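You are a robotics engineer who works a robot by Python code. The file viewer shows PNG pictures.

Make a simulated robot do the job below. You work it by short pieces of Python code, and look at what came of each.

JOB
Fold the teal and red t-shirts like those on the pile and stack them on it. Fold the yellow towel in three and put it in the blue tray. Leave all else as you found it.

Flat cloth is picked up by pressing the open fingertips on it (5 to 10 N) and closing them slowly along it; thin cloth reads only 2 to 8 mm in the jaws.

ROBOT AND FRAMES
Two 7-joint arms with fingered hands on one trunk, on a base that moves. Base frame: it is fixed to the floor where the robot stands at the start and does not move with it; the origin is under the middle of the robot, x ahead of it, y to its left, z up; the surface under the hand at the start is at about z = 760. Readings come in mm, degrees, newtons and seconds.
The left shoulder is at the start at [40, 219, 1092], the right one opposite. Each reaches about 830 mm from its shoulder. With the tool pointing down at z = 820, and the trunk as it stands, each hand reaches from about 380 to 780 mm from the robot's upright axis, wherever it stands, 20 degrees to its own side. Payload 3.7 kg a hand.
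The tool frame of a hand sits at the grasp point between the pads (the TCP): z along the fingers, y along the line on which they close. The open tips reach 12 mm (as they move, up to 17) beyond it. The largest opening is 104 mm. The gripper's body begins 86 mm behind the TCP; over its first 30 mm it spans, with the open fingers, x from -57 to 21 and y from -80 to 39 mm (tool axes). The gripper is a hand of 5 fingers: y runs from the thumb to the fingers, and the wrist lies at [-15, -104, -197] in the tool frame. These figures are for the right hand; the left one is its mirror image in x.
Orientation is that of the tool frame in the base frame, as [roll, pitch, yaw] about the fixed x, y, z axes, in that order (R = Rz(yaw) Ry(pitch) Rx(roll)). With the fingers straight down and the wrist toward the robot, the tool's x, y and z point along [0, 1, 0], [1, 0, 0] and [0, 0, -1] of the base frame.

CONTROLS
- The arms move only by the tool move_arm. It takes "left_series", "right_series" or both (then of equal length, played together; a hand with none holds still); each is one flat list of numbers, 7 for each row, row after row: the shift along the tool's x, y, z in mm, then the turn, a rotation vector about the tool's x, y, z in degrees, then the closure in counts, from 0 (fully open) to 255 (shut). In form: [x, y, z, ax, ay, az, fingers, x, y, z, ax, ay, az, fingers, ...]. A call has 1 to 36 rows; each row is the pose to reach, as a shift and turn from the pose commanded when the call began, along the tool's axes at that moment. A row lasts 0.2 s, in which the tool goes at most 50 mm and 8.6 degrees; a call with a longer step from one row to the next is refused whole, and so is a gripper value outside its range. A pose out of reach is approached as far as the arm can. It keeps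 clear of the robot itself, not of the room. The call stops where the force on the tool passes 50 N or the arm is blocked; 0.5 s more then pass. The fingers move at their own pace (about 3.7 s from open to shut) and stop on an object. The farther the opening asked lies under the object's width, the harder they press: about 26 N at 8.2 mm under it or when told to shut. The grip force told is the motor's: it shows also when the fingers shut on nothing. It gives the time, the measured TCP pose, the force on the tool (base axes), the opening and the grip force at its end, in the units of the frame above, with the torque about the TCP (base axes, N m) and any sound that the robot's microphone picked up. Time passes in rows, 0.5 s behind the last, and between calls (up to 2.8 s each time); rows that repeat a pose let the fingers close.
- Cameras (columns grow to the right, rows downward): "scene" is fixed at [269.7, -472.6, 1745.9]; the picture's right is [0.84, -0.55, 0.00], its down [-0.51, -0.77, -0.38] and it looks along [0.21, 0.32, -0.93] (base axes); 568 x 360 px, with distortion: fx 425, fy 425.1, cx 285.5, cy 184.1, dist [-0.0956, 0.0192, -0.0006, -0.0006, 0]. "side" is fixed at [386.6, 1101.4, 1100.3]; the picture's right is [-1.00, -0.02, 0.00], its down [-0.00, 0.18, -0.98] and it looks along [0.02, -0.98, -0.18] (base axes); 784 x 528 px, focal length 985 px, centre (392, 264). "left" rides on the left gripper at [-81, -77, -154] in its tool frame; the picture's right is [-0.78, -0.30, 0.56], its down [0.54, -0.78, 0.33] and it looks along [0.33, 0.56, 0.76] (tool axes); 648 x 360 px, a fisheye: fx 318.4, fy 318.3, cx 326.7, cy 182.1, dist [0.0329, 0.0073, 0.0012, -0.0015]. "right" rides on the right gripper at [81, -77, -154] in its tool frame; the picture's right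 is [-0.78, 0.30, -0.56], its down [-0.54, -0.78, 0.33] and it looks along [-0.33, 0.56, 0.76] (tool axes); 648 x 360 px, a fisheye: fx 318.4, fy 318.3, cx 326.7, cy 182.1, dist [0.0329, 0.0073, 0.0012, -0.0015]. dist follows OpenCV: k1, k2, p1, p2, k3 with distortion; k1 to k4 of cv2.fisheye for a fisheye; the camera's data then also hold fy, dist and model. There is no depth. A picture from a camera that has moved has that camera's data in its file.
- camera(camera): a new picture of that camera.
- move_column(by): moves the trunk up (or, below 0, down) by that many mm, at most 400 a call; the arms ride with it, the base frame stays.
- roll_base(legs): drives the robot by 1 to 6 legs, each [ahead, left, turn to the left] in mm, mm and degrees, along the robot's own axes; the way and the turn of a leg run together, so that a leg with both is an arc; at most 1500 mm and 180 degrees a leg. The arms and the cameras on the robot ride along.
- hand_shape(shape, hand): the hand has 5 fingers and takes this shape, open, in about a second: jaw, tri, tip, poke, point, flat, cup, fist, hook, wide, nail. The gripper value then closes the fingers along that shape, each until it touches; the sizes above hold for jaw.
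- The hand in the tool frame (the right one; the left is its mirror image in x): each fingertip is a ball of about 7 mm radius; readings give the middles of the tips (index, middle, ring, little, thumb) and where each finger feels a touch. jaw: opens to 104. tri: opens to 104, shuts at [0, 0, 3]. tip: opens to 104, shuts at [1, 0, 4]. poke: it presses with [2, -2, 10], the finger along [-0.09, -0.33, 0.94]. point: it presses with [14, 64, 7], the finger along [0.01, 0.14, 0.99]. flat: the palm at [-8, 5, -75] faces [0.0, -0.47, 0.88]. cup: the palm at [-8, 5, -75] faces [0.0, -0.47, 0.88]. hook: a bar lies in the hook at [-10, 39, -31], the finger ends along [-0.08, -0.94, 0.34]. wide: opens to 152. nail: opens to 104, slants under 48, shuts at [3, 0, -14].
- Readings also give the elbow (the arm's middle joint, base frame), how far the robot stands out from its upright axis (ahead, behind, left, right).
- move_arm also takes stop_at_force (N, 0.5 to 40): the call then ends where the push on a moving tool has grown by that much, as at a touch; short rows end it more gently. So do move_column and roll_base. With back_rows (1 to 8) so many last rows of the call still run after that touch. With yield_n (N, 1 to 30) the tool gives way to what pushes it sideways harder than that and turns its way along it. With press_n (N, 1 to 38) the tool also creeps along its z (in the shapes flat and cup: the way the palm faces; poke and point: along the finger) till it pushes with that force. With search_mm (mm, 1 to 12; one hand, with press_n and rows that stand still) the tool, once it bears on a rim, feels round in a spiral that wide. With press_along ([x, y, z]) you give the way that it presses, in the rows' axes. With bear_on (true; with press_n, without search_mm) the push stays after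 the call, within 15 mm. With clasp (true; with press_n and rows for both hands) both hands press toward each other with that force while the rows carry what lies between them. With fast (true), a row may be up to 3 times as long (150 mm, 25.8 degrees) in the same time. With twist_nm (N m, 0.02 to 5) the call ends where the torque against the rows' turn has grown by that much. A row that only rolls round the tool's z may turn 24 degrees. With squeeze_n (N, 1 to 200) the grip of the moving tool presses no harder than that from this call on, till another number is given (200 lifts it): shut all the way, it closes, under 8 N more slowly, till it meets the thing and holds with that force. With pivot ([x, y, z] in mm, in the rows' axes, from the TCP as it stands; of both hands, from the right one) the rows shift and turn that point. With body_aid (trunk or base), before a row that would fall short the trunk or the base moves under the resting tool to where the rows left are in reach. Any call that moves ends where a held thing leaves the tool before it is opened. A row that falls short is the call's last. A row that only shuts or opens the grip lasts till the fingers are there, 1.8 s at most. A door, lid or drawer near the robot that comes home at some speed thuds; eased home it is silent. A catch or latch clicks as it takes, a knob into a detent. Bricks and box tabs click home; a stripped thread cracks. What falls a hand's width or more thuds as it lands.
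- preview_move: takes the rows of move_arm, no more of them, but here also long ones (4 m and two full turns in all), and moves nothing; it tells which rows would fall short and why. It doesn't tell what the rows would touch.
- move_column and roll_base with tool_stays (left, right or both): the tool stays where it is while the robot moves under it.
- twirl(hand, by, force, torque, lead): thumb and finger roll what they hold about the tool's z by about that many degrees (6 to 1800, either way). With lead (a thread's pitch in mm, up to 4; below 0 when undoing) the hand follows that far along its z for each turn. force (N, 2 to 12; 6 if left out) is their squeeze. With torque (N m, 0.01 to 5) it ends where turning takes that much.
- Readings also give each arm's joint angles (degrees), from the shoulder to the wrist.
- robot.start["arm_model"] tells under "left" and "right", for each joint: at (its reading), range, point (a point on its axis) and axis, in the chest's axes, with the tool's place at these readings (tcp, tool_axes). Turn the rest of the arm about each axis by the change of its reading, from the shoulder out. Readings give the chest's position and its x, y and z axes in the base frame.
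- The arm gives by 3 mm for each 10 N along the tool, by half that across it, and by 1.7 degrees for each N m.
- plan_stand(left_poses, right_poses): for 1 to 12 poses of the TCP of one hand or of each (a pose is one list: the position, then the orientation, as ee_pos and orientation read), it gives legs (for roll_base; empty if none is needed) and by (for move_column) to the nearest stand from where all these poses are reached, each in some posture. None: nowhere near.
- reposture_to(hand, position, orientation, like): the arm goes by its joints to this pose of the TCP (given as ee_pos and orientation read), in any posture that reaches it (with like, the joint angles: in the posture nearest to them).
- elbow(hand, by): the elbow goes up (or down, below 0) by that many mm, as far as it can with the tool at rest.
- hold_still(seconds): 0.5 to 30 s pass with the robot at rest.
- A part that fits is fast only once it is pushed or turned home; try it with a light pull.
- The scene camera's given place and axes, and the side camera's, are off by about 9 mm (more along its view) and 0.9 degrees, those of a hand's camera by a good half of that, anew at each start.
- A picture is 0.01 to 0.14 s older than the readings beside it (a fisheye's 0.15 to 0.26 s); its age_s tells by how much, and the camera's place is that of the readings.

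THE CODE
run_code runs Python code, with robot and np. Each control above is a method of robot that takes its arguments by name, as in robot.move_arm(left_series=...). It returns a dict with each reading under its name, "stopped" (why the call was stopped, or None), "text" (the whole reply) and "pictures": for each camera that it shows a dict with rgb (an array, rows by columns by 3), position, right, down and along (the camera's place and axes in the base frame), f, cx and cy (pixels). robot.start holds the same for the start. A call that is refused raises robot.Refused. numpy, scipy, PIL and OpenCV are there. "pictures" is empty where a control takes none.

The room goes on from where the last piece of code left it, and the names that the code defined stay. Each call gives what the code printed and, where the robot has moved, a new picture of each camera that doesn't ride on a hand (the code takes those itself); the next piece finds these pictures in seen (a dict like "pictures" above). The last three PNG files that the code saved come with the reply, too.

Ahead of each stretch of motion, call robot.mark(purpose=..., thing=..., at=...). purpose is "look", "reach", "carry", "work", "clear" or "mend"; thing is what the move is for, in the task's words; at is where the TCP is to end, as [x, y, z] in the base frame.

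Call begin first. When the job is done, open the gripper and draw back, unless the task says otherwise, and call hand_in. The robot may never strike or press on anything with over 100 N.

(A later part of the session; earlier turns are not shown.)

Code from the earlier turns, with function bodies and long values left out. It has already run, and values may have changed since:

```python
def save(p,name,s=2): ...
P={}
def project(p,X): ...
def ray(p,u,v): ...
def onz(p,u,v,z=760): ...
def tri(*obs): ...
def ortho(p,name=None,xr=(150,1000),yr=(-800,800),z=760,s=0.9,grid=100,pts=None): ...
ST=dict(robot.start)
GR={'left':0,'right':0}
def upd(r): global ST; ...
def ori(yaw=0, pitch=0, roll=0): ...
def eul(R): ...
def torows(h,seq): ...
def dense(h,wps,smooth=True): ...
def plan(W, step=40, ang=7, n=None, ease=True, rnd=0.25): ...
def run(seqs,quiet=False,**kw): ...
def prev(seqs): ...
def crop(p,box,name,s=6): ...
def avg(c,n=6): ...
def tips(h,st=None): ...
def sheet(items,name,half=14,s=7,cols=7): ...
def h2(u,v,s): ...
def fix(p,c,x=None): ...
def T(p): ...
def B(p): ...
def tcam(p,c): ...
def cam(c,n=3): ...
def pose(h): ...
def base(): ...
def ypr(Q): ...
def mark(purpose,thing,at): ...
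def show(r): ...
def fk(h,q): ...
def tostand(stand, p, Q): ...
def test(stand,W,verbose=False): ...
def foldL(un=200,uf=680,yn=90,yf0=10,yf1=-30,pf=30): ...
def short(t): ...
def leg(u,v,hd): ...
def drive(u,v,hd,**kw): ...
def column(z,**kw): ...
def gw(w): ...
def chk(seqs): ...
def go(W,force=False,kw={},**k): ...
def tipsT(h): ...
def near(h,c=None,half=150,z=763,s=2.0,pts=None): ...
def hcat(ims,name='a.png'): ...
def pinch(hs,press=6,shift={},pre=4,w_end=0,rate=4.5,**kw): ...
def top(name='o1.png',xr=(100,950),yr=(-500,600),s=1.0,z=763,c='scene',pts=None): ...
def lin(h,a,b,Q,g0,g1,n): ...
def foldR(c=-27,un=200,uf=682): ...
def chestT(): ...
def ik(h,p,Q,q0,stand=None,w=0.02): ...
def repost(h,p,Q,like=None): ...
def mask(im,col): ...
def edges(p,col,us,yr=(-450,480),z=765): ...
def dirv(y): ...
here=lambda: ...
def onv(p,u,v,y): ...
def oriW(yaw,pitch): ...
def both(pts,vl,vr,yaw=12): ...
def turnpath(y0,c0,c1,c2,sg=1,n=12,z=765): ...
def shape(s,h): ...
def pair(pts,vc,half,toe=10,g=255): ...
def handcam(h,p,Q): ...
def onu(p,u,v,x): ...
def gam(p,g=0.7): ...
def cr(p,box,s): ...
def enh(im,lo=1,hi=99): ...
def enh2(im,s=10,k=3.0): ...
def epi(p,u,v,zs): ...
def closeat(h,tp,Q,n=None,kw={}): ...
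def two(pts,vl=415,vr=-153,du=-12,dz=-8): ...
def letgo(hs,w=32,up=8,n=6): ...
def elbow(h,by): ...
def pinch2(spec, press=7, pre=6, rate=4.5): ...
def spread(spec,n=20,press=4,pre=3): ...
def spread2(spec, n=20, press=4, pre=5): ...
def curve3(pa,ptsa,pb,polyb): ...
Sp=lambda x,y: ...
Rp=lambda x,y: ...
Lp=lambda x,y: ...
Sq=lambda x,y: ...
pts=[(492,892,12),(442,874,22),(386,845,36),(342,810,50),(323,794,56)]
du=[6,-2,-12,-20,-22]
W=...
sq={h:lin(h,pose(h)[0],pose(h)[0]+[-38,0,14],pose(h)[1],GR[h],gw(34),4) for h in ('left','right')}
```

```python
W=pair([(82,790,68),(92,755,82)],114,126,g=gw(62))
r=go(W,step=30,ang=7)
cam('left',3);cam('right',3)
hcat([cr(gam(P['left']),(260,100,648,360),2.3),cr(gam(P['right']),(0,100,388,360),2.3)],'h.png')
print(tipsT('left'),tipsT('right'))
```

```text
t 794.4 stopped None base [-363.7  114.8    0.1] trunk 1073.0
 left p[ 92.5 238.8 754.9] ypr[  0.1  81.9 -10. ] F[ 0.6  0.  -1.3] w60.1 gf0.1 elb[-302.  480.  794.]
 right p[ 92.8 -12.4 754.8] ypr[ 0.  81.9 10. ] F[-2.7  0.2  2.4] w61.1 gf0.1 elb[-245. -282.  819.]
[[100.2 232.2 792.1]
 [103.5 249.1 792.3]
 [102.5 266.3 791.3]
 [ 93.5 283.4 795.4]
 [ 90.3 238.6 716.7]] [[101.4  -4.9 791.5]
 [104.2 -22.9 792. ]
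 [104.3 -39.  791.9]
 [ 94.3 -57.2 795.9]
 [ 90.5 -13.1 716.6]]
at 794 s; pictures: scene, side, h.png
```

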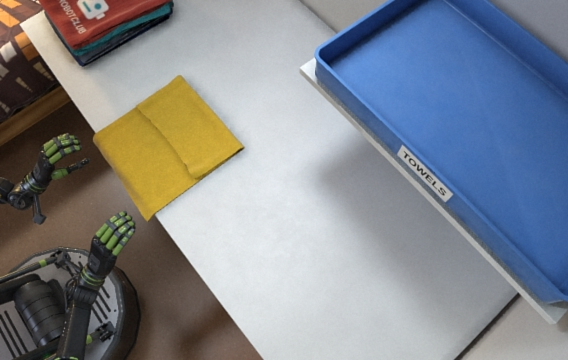

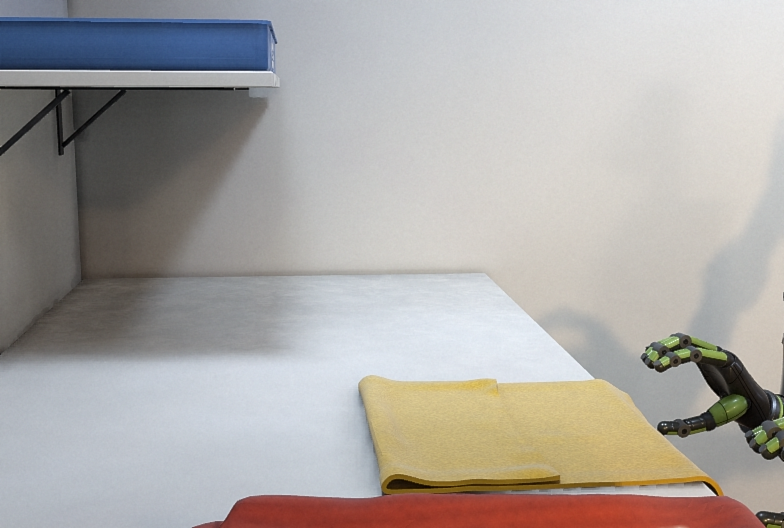

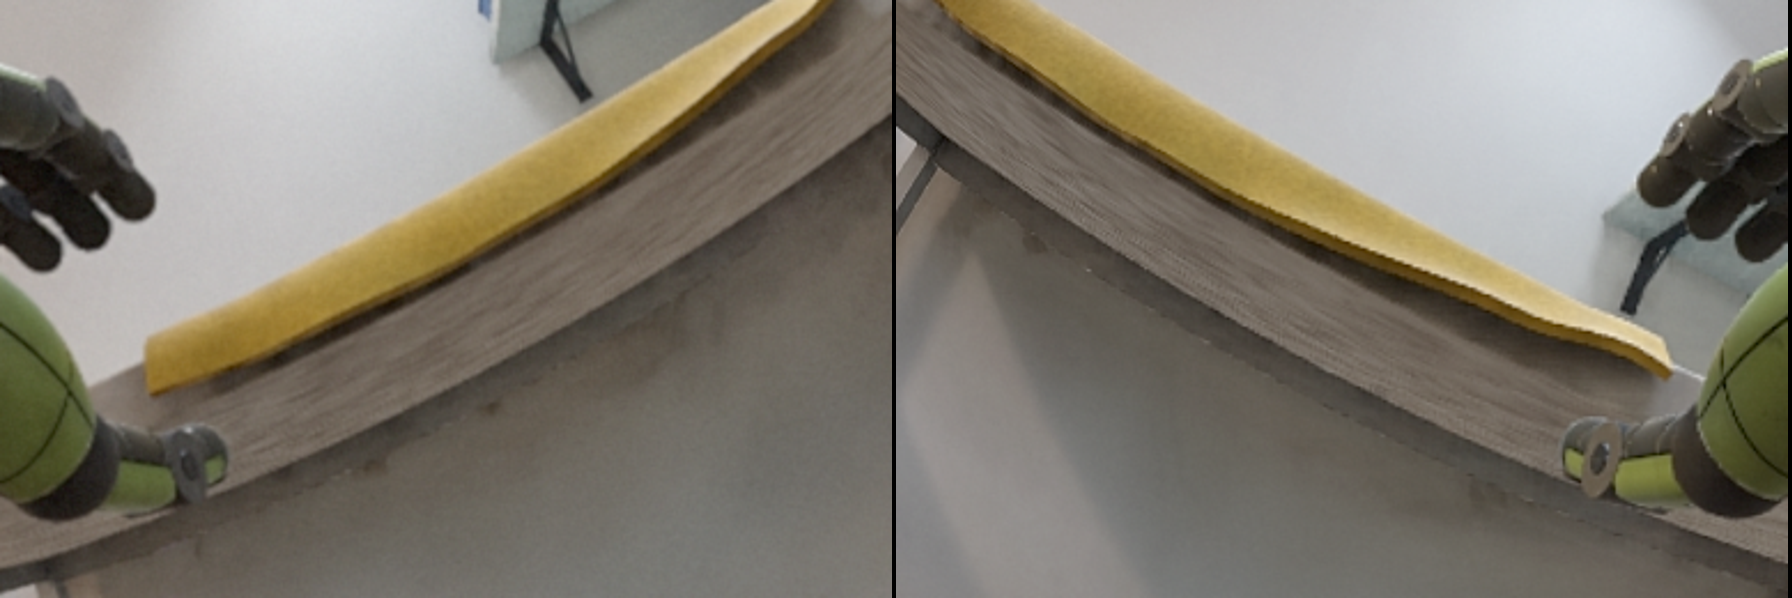

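```python
cam('scene',6)
Dl=(260+152/2.3,100+391/2.3); Cr=((1670-896)/2.3,100+375/2.3)
print('D on v=265',onv(P['left'],*Dl,265), 'on u=133',onu(P['left'],*Dl,133))
print('C',tri((P['right'],*Cr),(P['side'],628,393.6),(P['scene'],147.5,221.5)))
print('left edge z at v=240',[onu(P['left'],260+x/2.3,100+y/2.3,133).round() for x,y in [(220,372),(300,338),(450,272)]])
print(ST['left_fingertips'])
ortho(P['scene'],'o1.png',xr=(100,200),yr=(-70,290),z=745,s=4,grid=50);
```

```text
D on v=265 [148.5 265.  749.5] on u=133 [133.  259.6 746.2]
C (array([126.8, -35.1, 749.3]), [1.3, 3.2, 3.5])
left edge z at v=240 [array([133., 237., 742.]), array([133., 210., 741.]), array([133., 161., 738.])]
[[-6.1, 37.9, 3.5], [11.1, 38.6, 3.8], [27.9, 37.5, 0.0], [43.1, 40.2, -12.3], [0.3, -38.1, 3.2]]
at 794 s; pictures: o1.png
```

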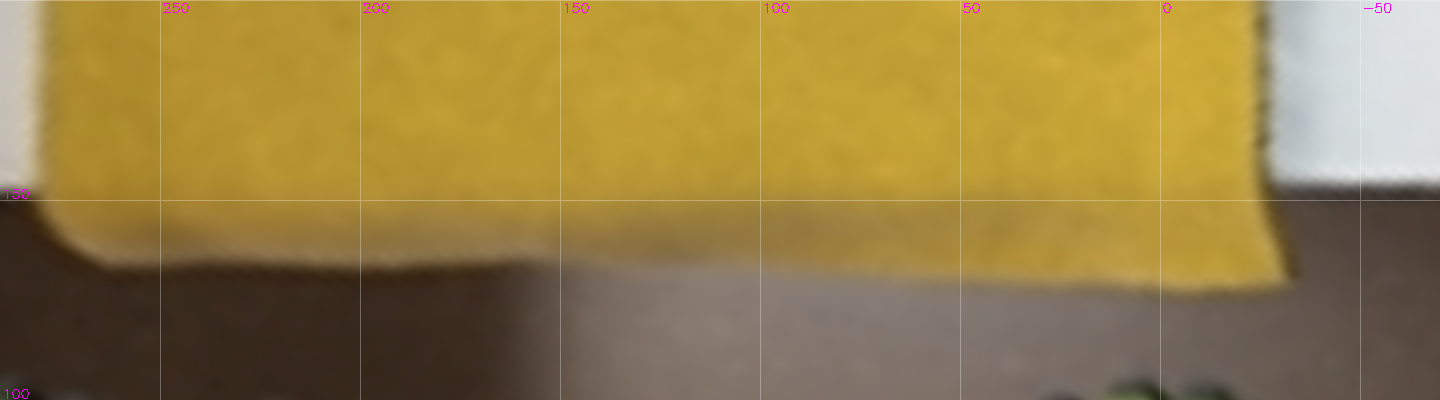

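```python
mark('reach','yellow towel, near end',(136,114,767))
sq={}
for h,Q,u,v in (('left',ori(0,82,-10),139,238),('right',ori(0,82,10),136,-11)):
    a=np.array((u,v,756.)); b=np.array((u,v,768.))
    sq[h]=lin(h,pose(h)[0],a,Q,gw(62),gw(60),4)+lin(h,a,b,Q,gw(60),255,12)+[(b,Q,255)]*3
assert chk(sq); r=run(sq)
cam('left',3);cam('right',3)
hcat([cr(gam(P['left']),(240,100,560,360),2.8),cr(gam(P['right']),(90,100,410,360),2.8)],'h.png')
top('o1.png',xr=(90,520),yr=(-120,340),s=2.0,z=768);
```

```text
t 798.7 stopped None base [-363.7  114.8    0.1] trunk 1073.1
 left p[139.1 237.6 768.6] ypr[-0.5 82.  -9.4] F[ 0.2 -0.9  2.5] w0.0 gf26.2 elb[-271.  470.  794.]
 right p[136.2 -10.8 768. ] ypr[-0.7 81.9 10.7] F[-2.6  0.1  2.2] w0.0 gf25.9 elb[-222. -274.  822.]
at 799 s; pictures: scene, side, h.png, o1.png
```

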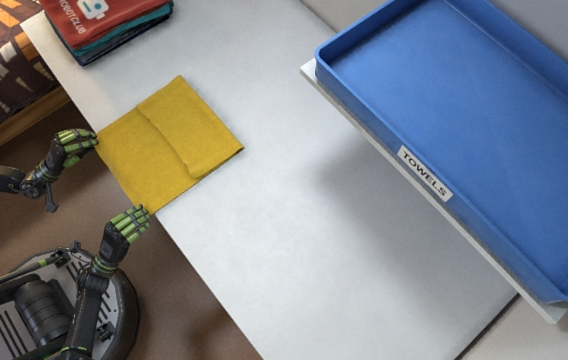

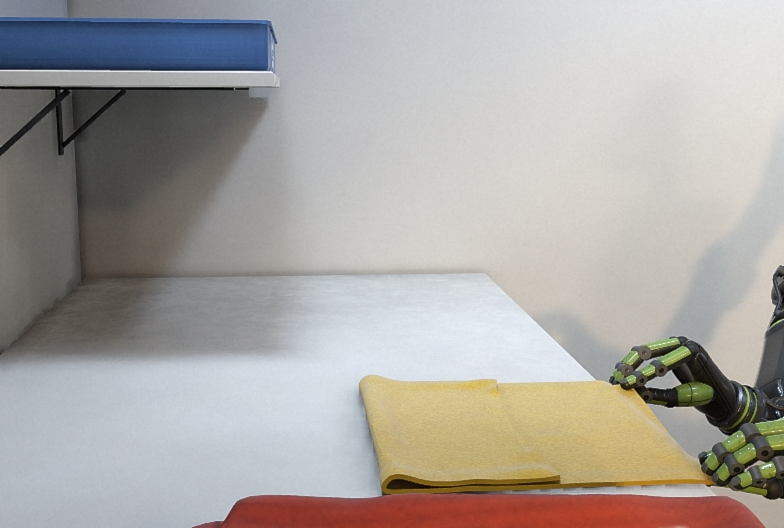

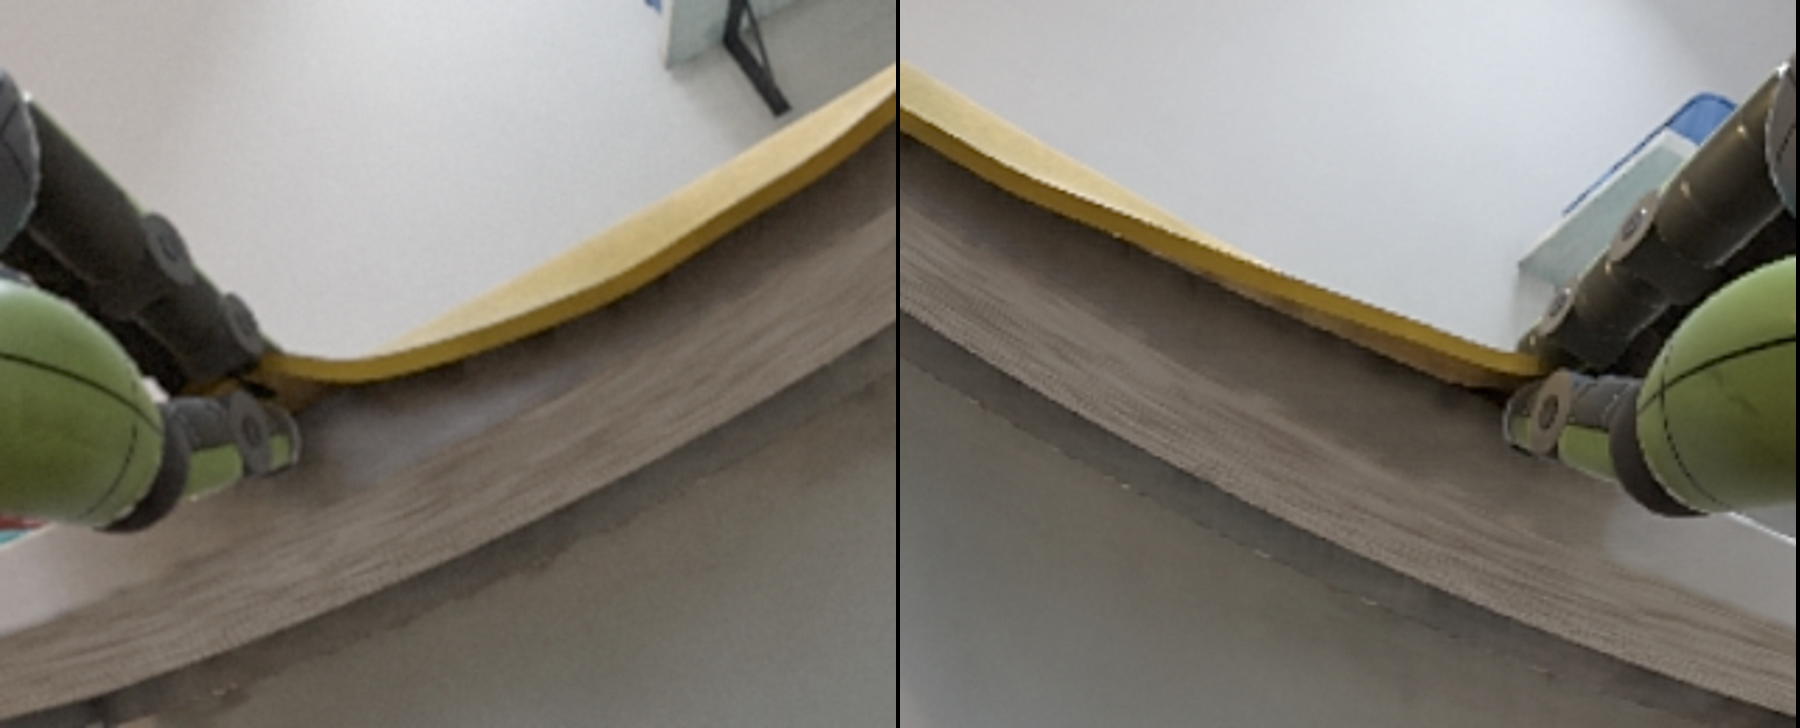

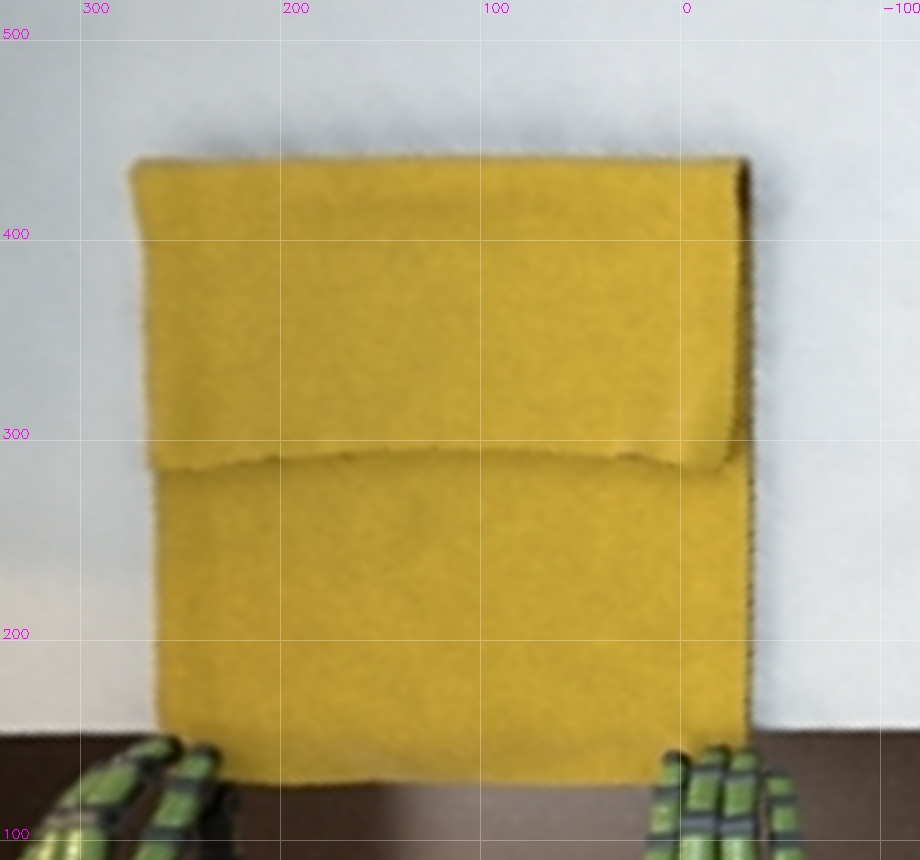

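```python
mark('work','yellow towel, second fold',(402,115,802))
def pr2(pts,toe=10): return {'left':[((u+1,238+dv,z),ori(0,p,-toe*min(1,max(p,0)/60)),255) for u,z,p,dv in pts],'right':[((u-1,-10+dv,z),ori(0,p,toe*min(1,max(p,0)/60)),255) for u,z,p,dv in pts]}
print(short(test((-240,115,0,1073),pr2([(338,885,25,1),(382,850,6,2),(402,803,-12,3)]))))
r=go(pr2([(143,795,74,0),(165,845,55,0),(214,885,28,0)]),step=18,ang=5)
cam('left',1);cam('right',1)
hcat([cr(gam(P['left']),(240,60,648,360),2.2),cr(gam(P['right']),(0,60,410,360),2.2)],'h.png')
```

```text
ok
t 802.5 stopped None base [-363.7  114.8    0.1] trunk 1072.7
 left p[215.1 238.4 883.8] ypr[-0.4 28.1 -4.8] F[ 0.5  0.1 -1.2] w0.0 gf26.3 elb[-127.  480.  875.]
 right p[212.5  -9.6 884.8] ypr[ 0.1 28.1  4.8] F[-1.4 -0.   0.3] w0.0 gf26.0 elb[-107. -288.  926.]
at 803 s; pictures: scene, side, h.png
```

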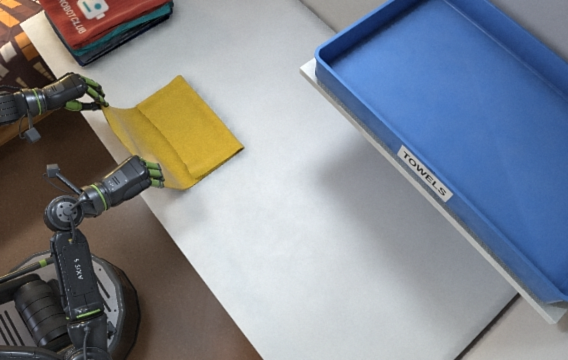

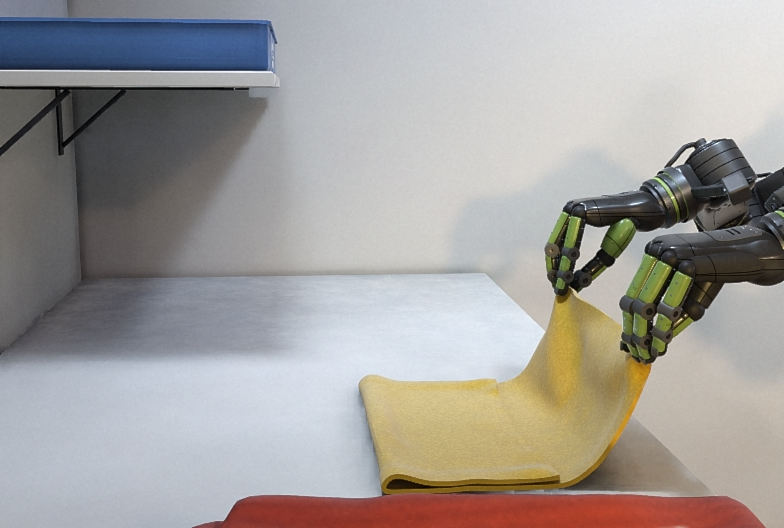

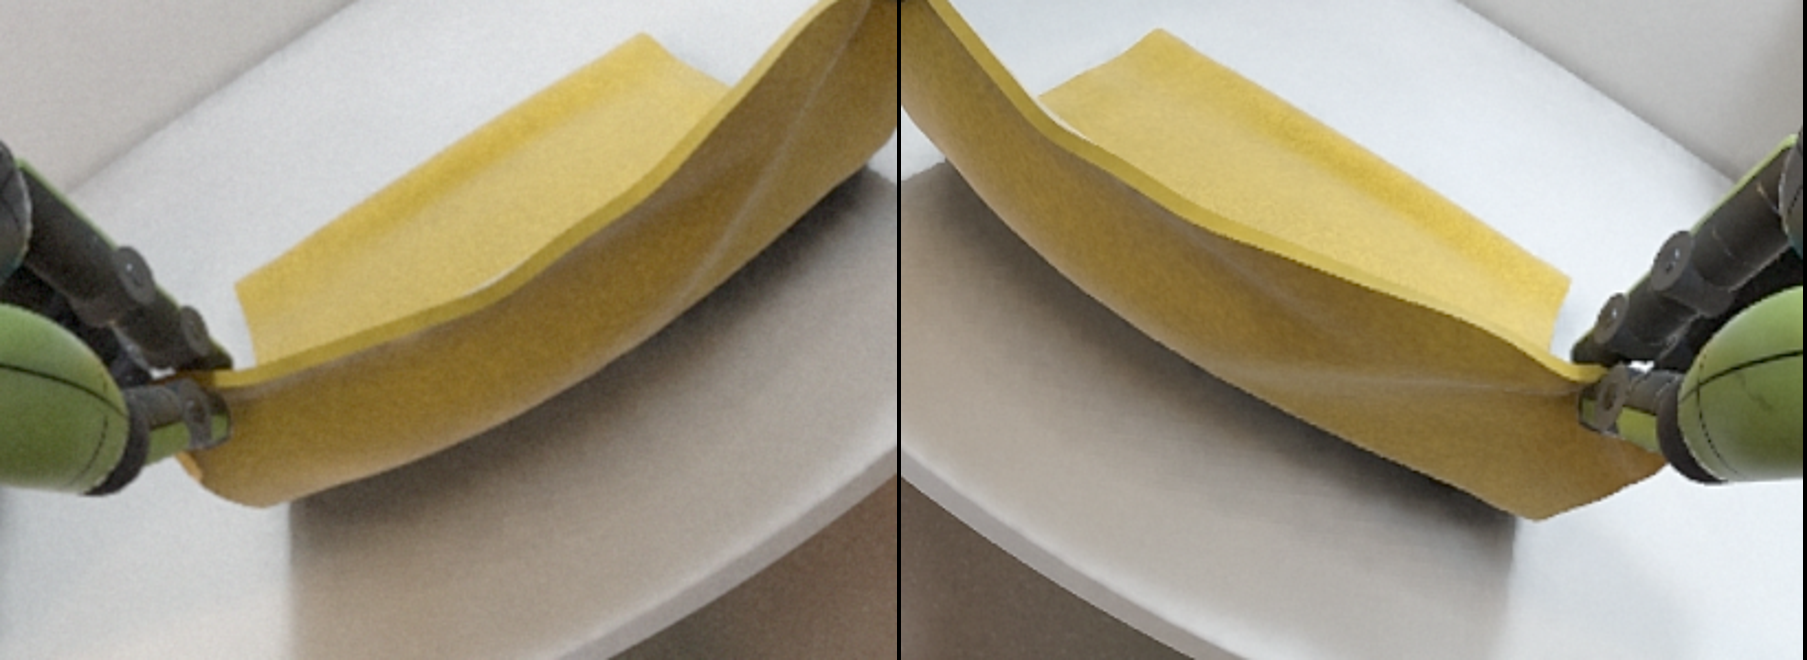

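```python
r=drive(-245,115,0)
if not r.get('stopped'):
    r=go(pr2([(376,852,8,2),(398,806,-12,3)]),step=14,ang=5)
hcat([cr(cam('side',3),(330,300,700,528),3.5)],'b.png')
cam('left',2);cam('right',2)
hcat([cr(gam(P['left']),(240,60,648,360),2.2),cr(gam(P['right']),(0,60,410,360),2.2)],'h.png')
top('o1.png',xr=(200,520),yr=(-120,340),s=2.0,z=775);
```

```text
t 804.6 stopped None base [-245.4  109.8   -0.1] trunk 1072.8
 left p[333.7 237.  884. ] ypr[-0.6 28.1 -4.8] F[-0.3  0.3 -1.2] w0.0 gf25.6 elb[ -7. 480. 875.]
 right p[330.5 -11.4 884.9] ypr[-0.1 28.1  4.8] F[-1.4  0.3  0.7] w0.0 gf25.8 elb[  10. -290.  926.]
t 807.4 stopped None base [-245.4  109.8   -0.1] trunk 1072.8
 left p[398.8 240.7 806.6] ypr[ -0.1 -12.    0.1] F[-0.4  0.3 -0.2] w0.0 gf26.3 elb[ 82. 384. 948.]
 right p[396.5  -7.1 806.3] ypr[  0.  -12.2   0. ] F[ 0.4  1.3 -0.7] w0.0 gf26.2 elb[  88. -178.  975.]
at 808 s; pictures: scene, side, b.png, h.png, o1.png
```

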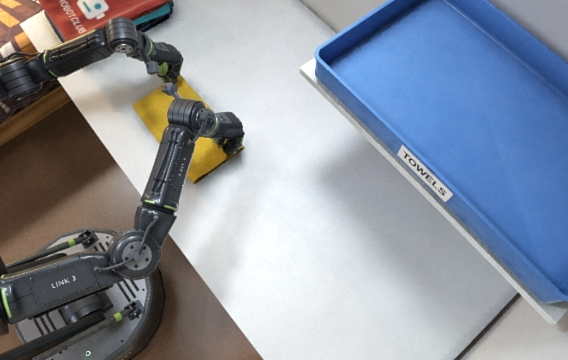

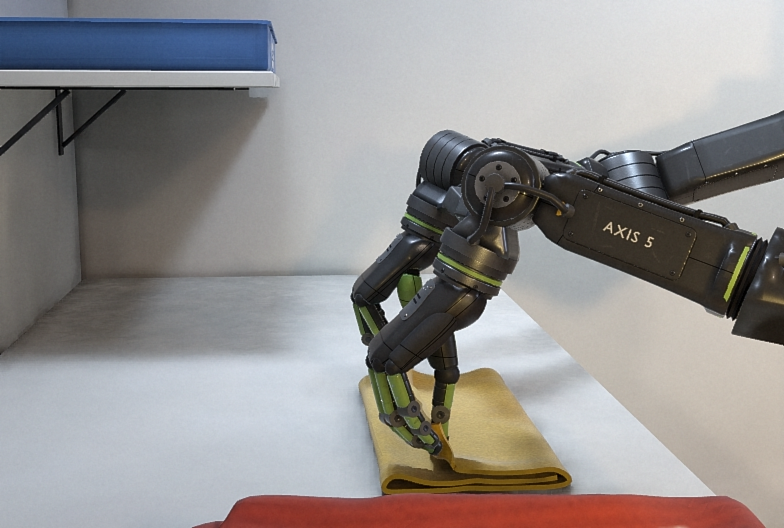

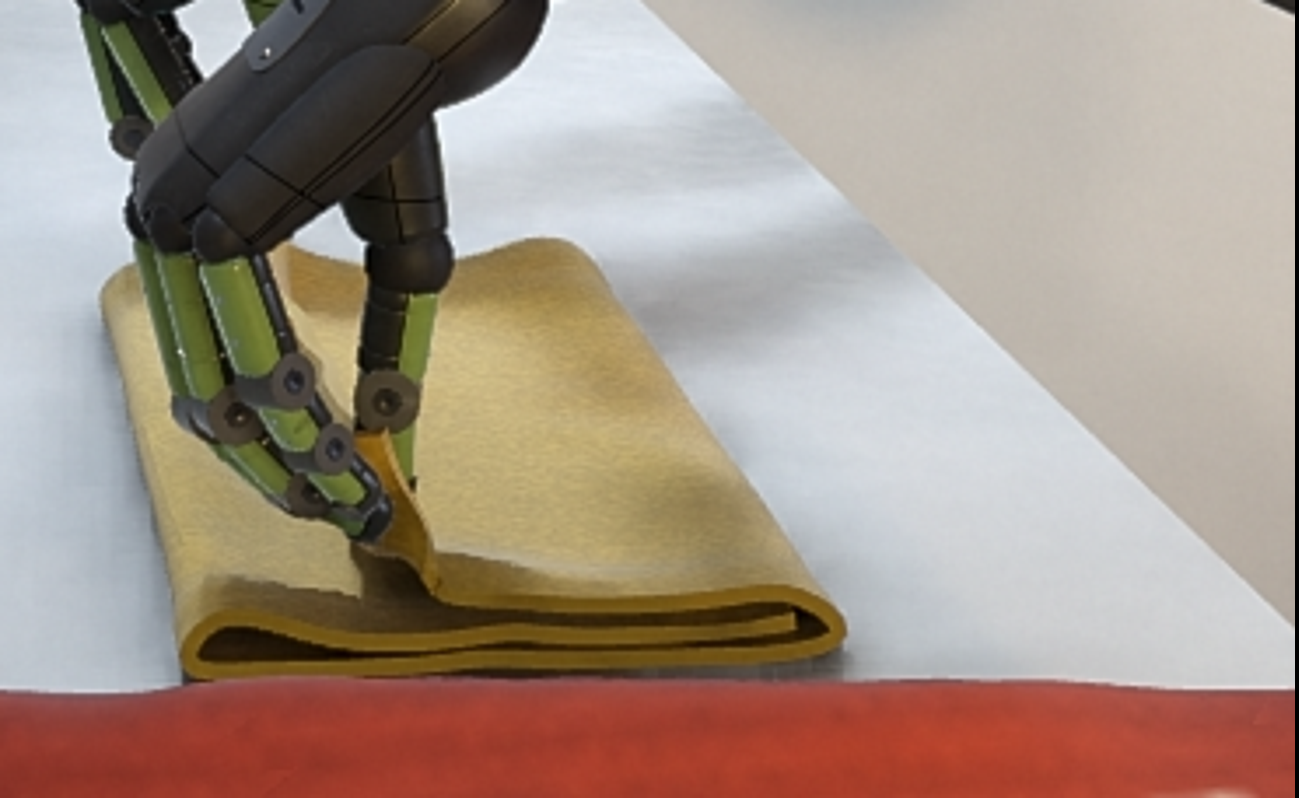

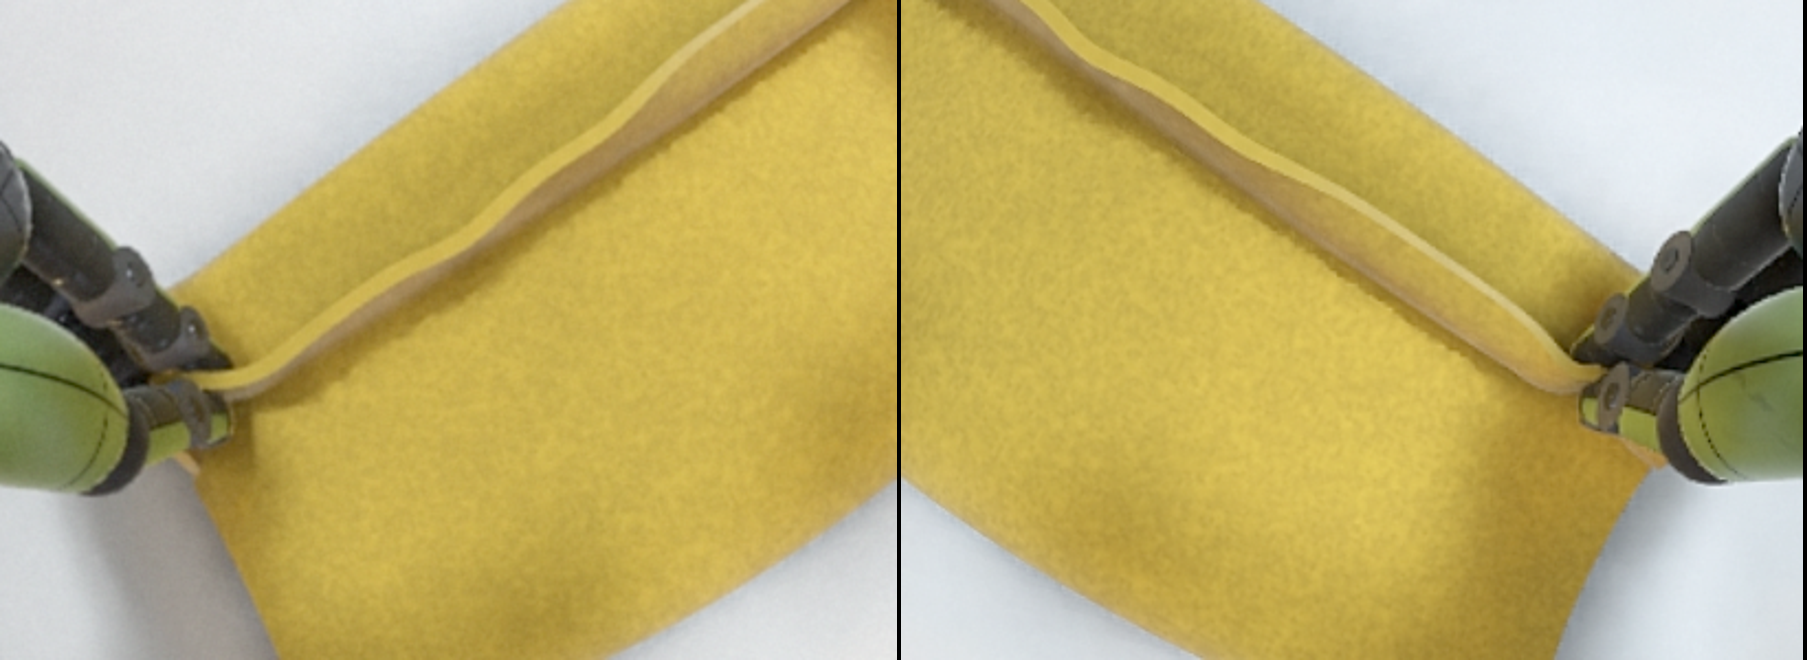

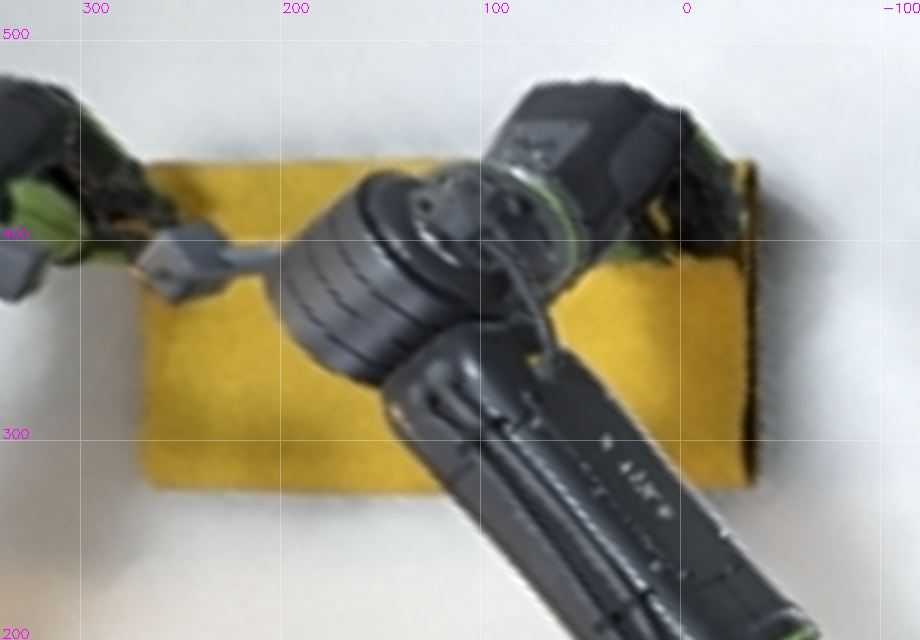

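```python
sq={}
for h in ('left','right'):
    p,Q=pose(h); a=p+[8,0,-1]
    sq[h]=lin(h,p,a,Q,255,255,2)+lin(h,a,a+[25,0,0],Q,232,gw(34),7)+lin(h,a+[25,0,0],a+[32,0,32],Q,gw(34),gw(30),3)
assert chk(sq); r=run(sq)
hcat([cr(cam('side',3),(330,300,700,528),3.5)],'b.png')
cam('left',2);cam('right',2)
hcat([near('left',(360,130),170,z=780,s=2.4),near('right',(360,100),170,z=780,s=2.4)],'h.png')
```

```text
t 810.5 stopped None base [-245.4  109.8   -0.1] trunk 1072.8
 left p[439.4 241.1 837.3] ypr[ -0.1 -12.    0.2] F[-0.2  0.  -0.6] w31.5 gf0.2 elb[103. 350. 996.]
 right p[437.5  -7.3 837. ] ypr[  0.  -12.1   0.1] F[ 0.5  0.6 -1.1] w29.6 gf0.1 elb[ 105. -135. 1014.]
at 810 s; pictures: scene, side, b.png, h.png
```

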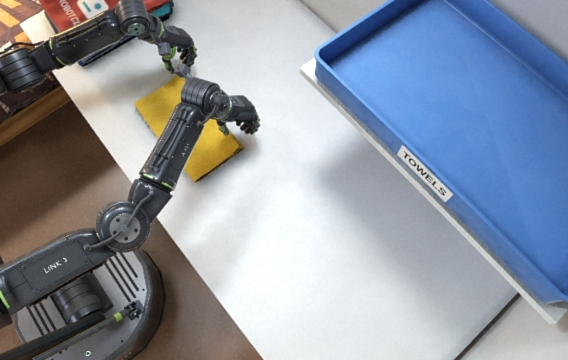

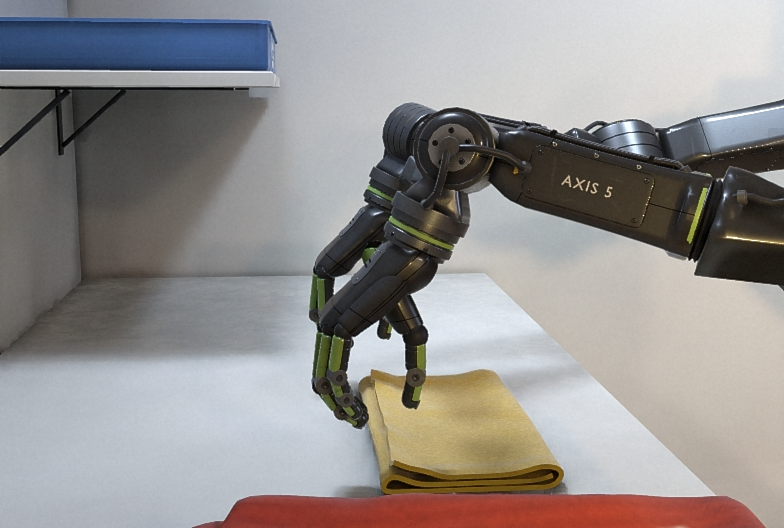

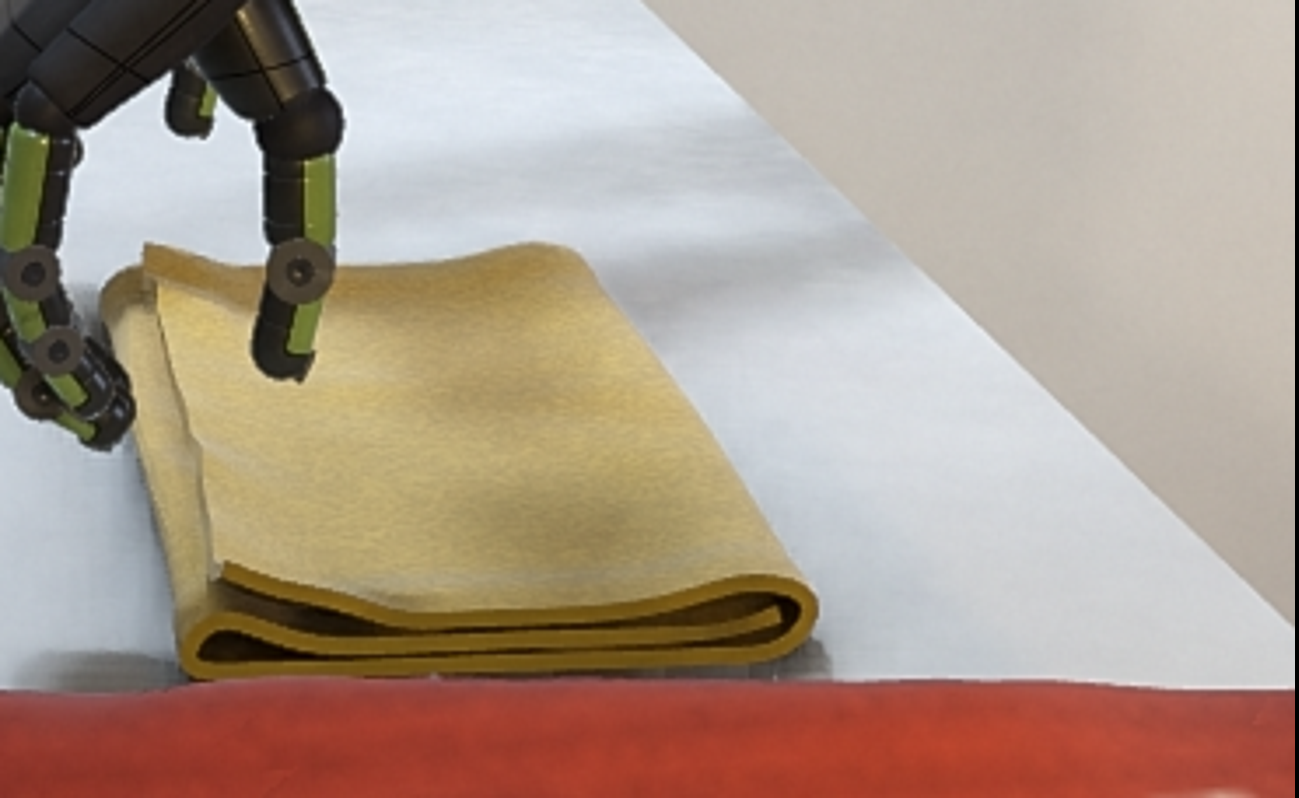

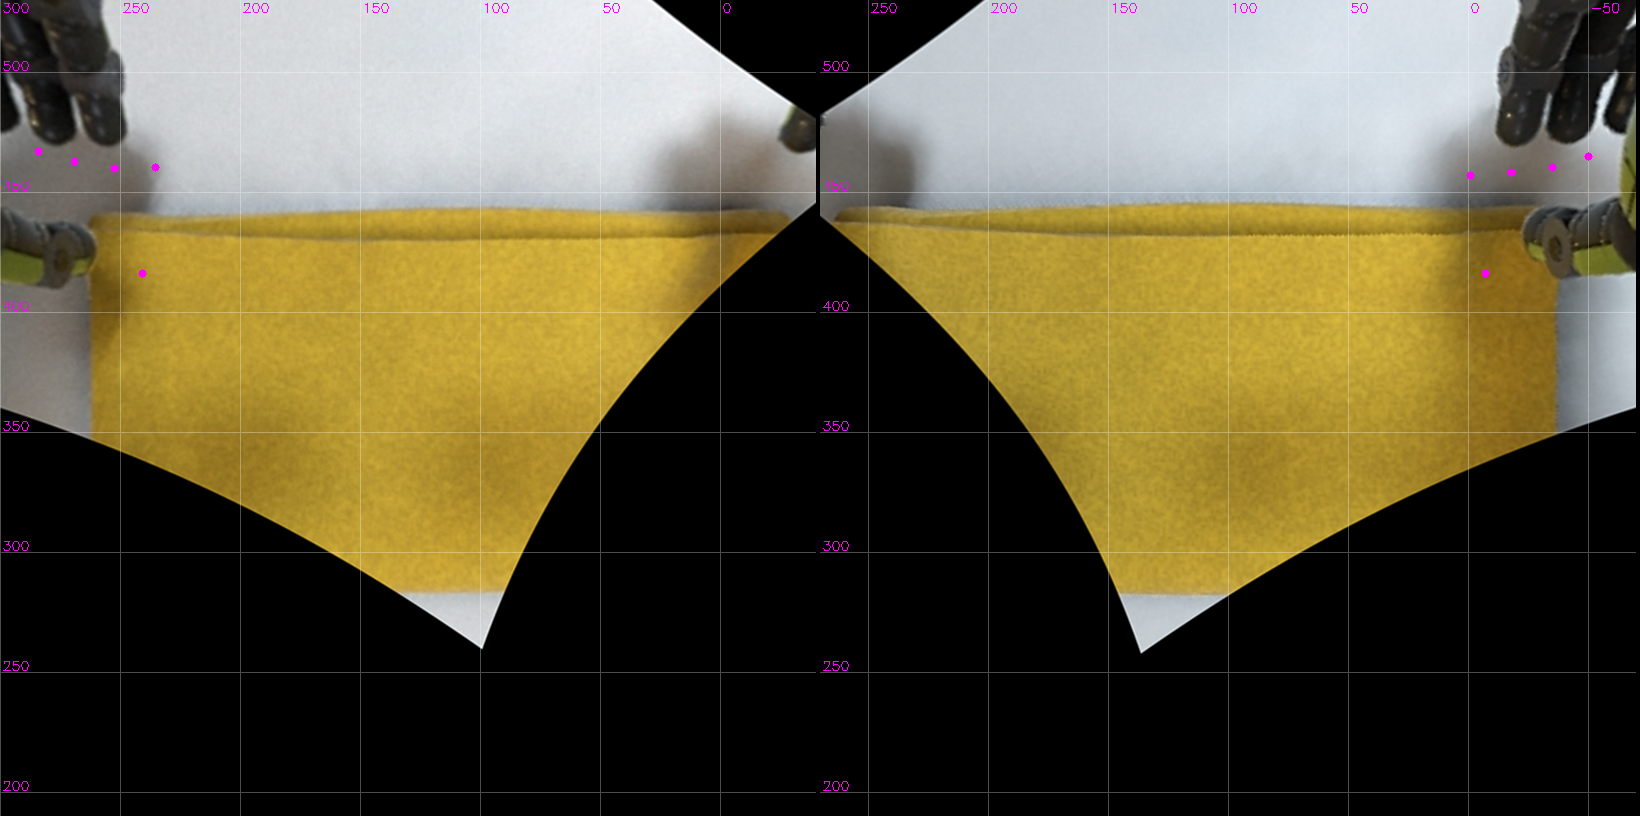

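```python
mark('work','folded yellow towel',(203,113,785))
QQ=ori(0,1)
W={'left':[((385,208,818),ori(0,-3),gw(40)),((376,205,790),QQ,gw(40))],'right':[((385,18,818),ori(0,-3),gw(40)),((376,21,790),QQ,gw(40))]}
r=go(W,step=22,ang=6,rnd=0.15)
sq={}
for h in ('left','right'):
    p,Q=pose(h); w=np.ones(14); w[0]=w[-1]=0.4; t=np.cumsum(w)/w.sum()
    sq[h]=[(p,Q,GR[h])]*6+[(p+np.array([-172,0,0])*x,Q,GR[h]) for x in t]+[(p+[-172,0,0],Q,GR[h])]
assert chk(sq); r=run(sq,press_n=4)
top('o1.png',xr=(60,400),yr=(-120,340),s=2.0,z=775)
hcat([cr(cam('side',3),(450,300,784,528),3.5)],'b.png')
```

```text
t 812.1 stopped None base [-245.3  109.8   -0.1] trunk 1073.1
 left p[375.4 204.7 789.4] ypr[ 0.3  1.  -0.3] F[-0.3  0.3 -0.7] w40.3 gf0.1 elb[ 53. 404. 902.]
 right p[374.3  21.4 789.8] ypr[-0.2  1.   0.1] F[-0.1  0.4  0. ] w39.3 gf0.0 elb[  67. -205.  940.]
t 816.8 stopped None base [-245.3  109.8   -0.1] trunk 1073.1
 left p[204.8 204.4 782.8] ypr[ 0.3  1.3 -0.5] F[ 1.5 -0.1  4. ] w41.1 gf0.1 elb[-21. 457. 847.]
 right p[204.7  21.4 781.5] ypr[-0.1  1.1  0.1] F[1.6 0.9 4.4] w40.6 gf0.1 elb[   8. -262.  896.]
at 817 s; pictures: scene, side, o1.png, b.png
```

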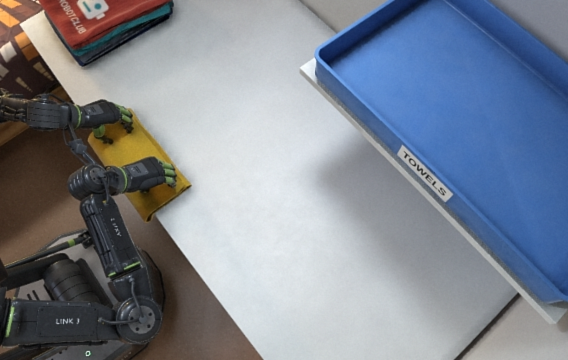

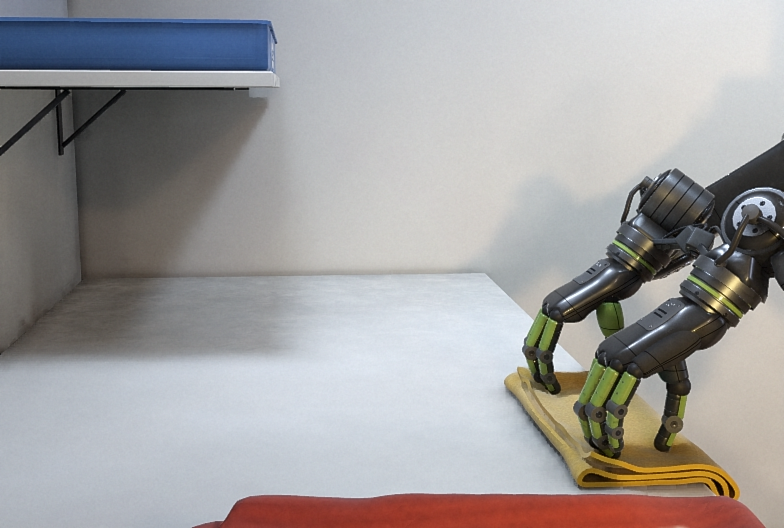

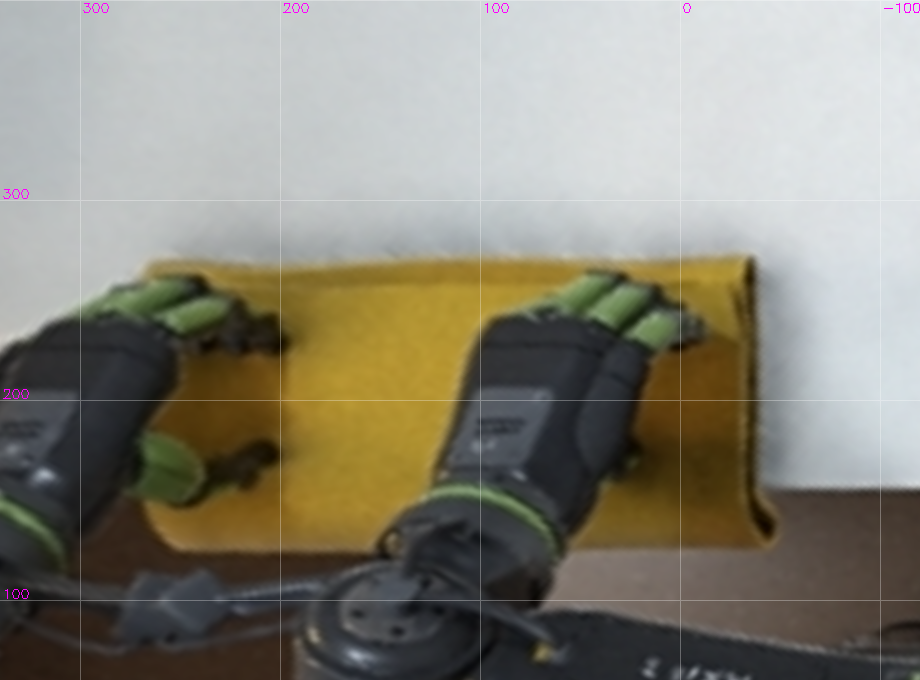

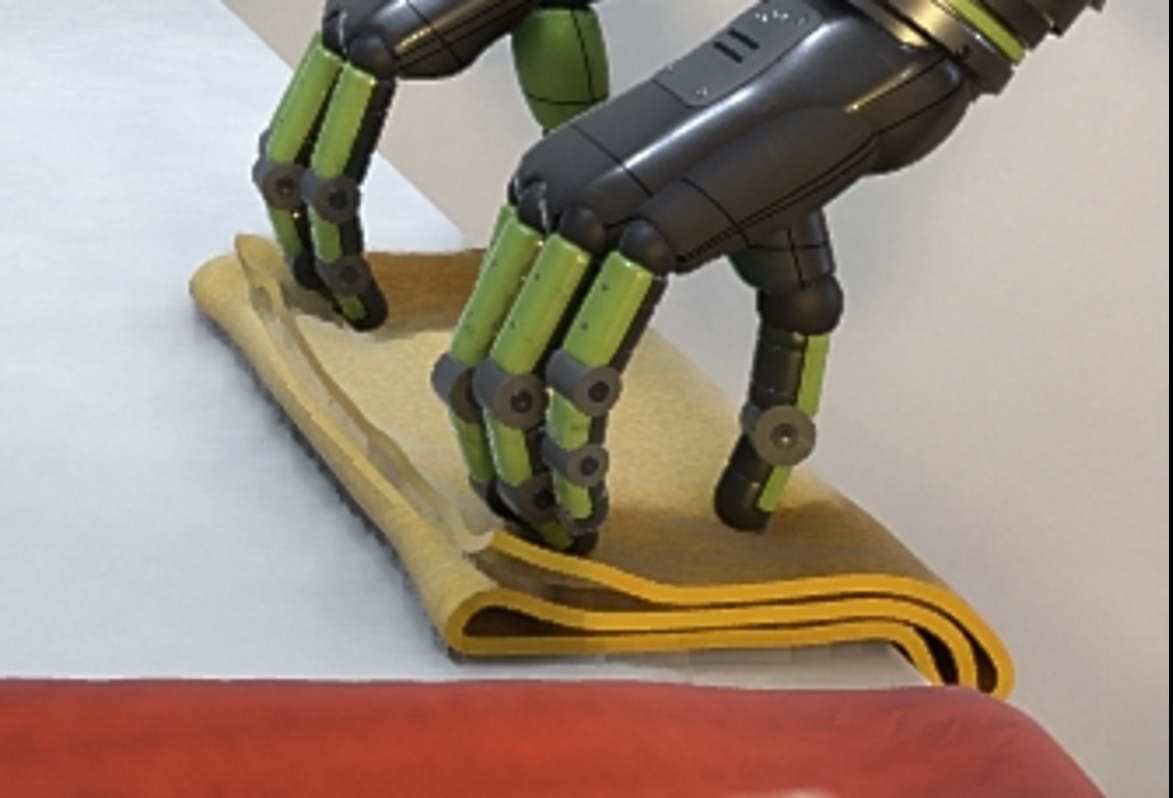

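```python
mark('reach','folded yellow towel',(92,113,753))
W={'left':[((205,206,812),ori(0,3),gw(42)),((207,214,842),ori(0,26,-3),gw(56))],'right':[((205,20,812),ori(0,3),gw(42)),((207,12,842),ori(0,26,3),gw(56))]}
r=go(W,step=30,ang=8,rnd=0.15)
r=drive(-368,112,0)
r=go(pair([(80,805,58),(90,754,82)],113,104,g=gw(72)),step=30,ang=8)
cam('left',3);cam('right',3)
hcat([cr(gam(P['left']),(220,100,648,360),2.1),cr(gam(P['right']),(0,100,428,360),2.1)],'h.png')
top('o1.png',xr=(60,330),yr=(-120,340),s=2.6,z=750);
```

```text
t 818.5 stopped None base [-245.4  109.8   -0.1] trunk 1072.6
 left p[206.3 214.7 839.2] ypr[-0.4 25.7 -2.4] F[-0.1  0.1 -0.8] w55.1 gf0.1 elb[-54. 493. 846.]
 right p[205.1  11.1 839.4] ypr[ 0.2 26.2  2.7] F[-1.2  0.1  0.4] w55.6 gf0.1 elb[ -18. -295.  897.]
t 820.3 stopped None base [-367.6  112.3   -0.1] trunk 1072.8
 left p[ 84.1 217.8 838.8] ypr[-0.2 25.6 -2.4] F[ 0.3 -0.2 -0.7] w55.4 gf0.0 elb[-176.  495.  846.]
 right p[ 83.9  14.7 839. ] ypr[ 0.3 26.   2.7] F[-1.3 -0.2  0.4] w55.6 gf0.0 elb[-138. -292.  897.]
t 822.5 stopped None base [-367.6  112.3   -0.1] trunk 1073.2
 left p[ 90.2 216.6 754.5] ypr[  0.6  82.  -10.8] F[ 0.4 -0.  -0.9] w74.4 gf0.0 elb[-265.  485.  803.]
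 right p[ 90.    9.1 754. ] ypr[-0.  82.1 10.2] F[-2.6  0.   2.5] w72.5 gf0.1 elb[-214. -272.  827.]
at 823 s; pictures: scene, side, h.png, o1.png
```

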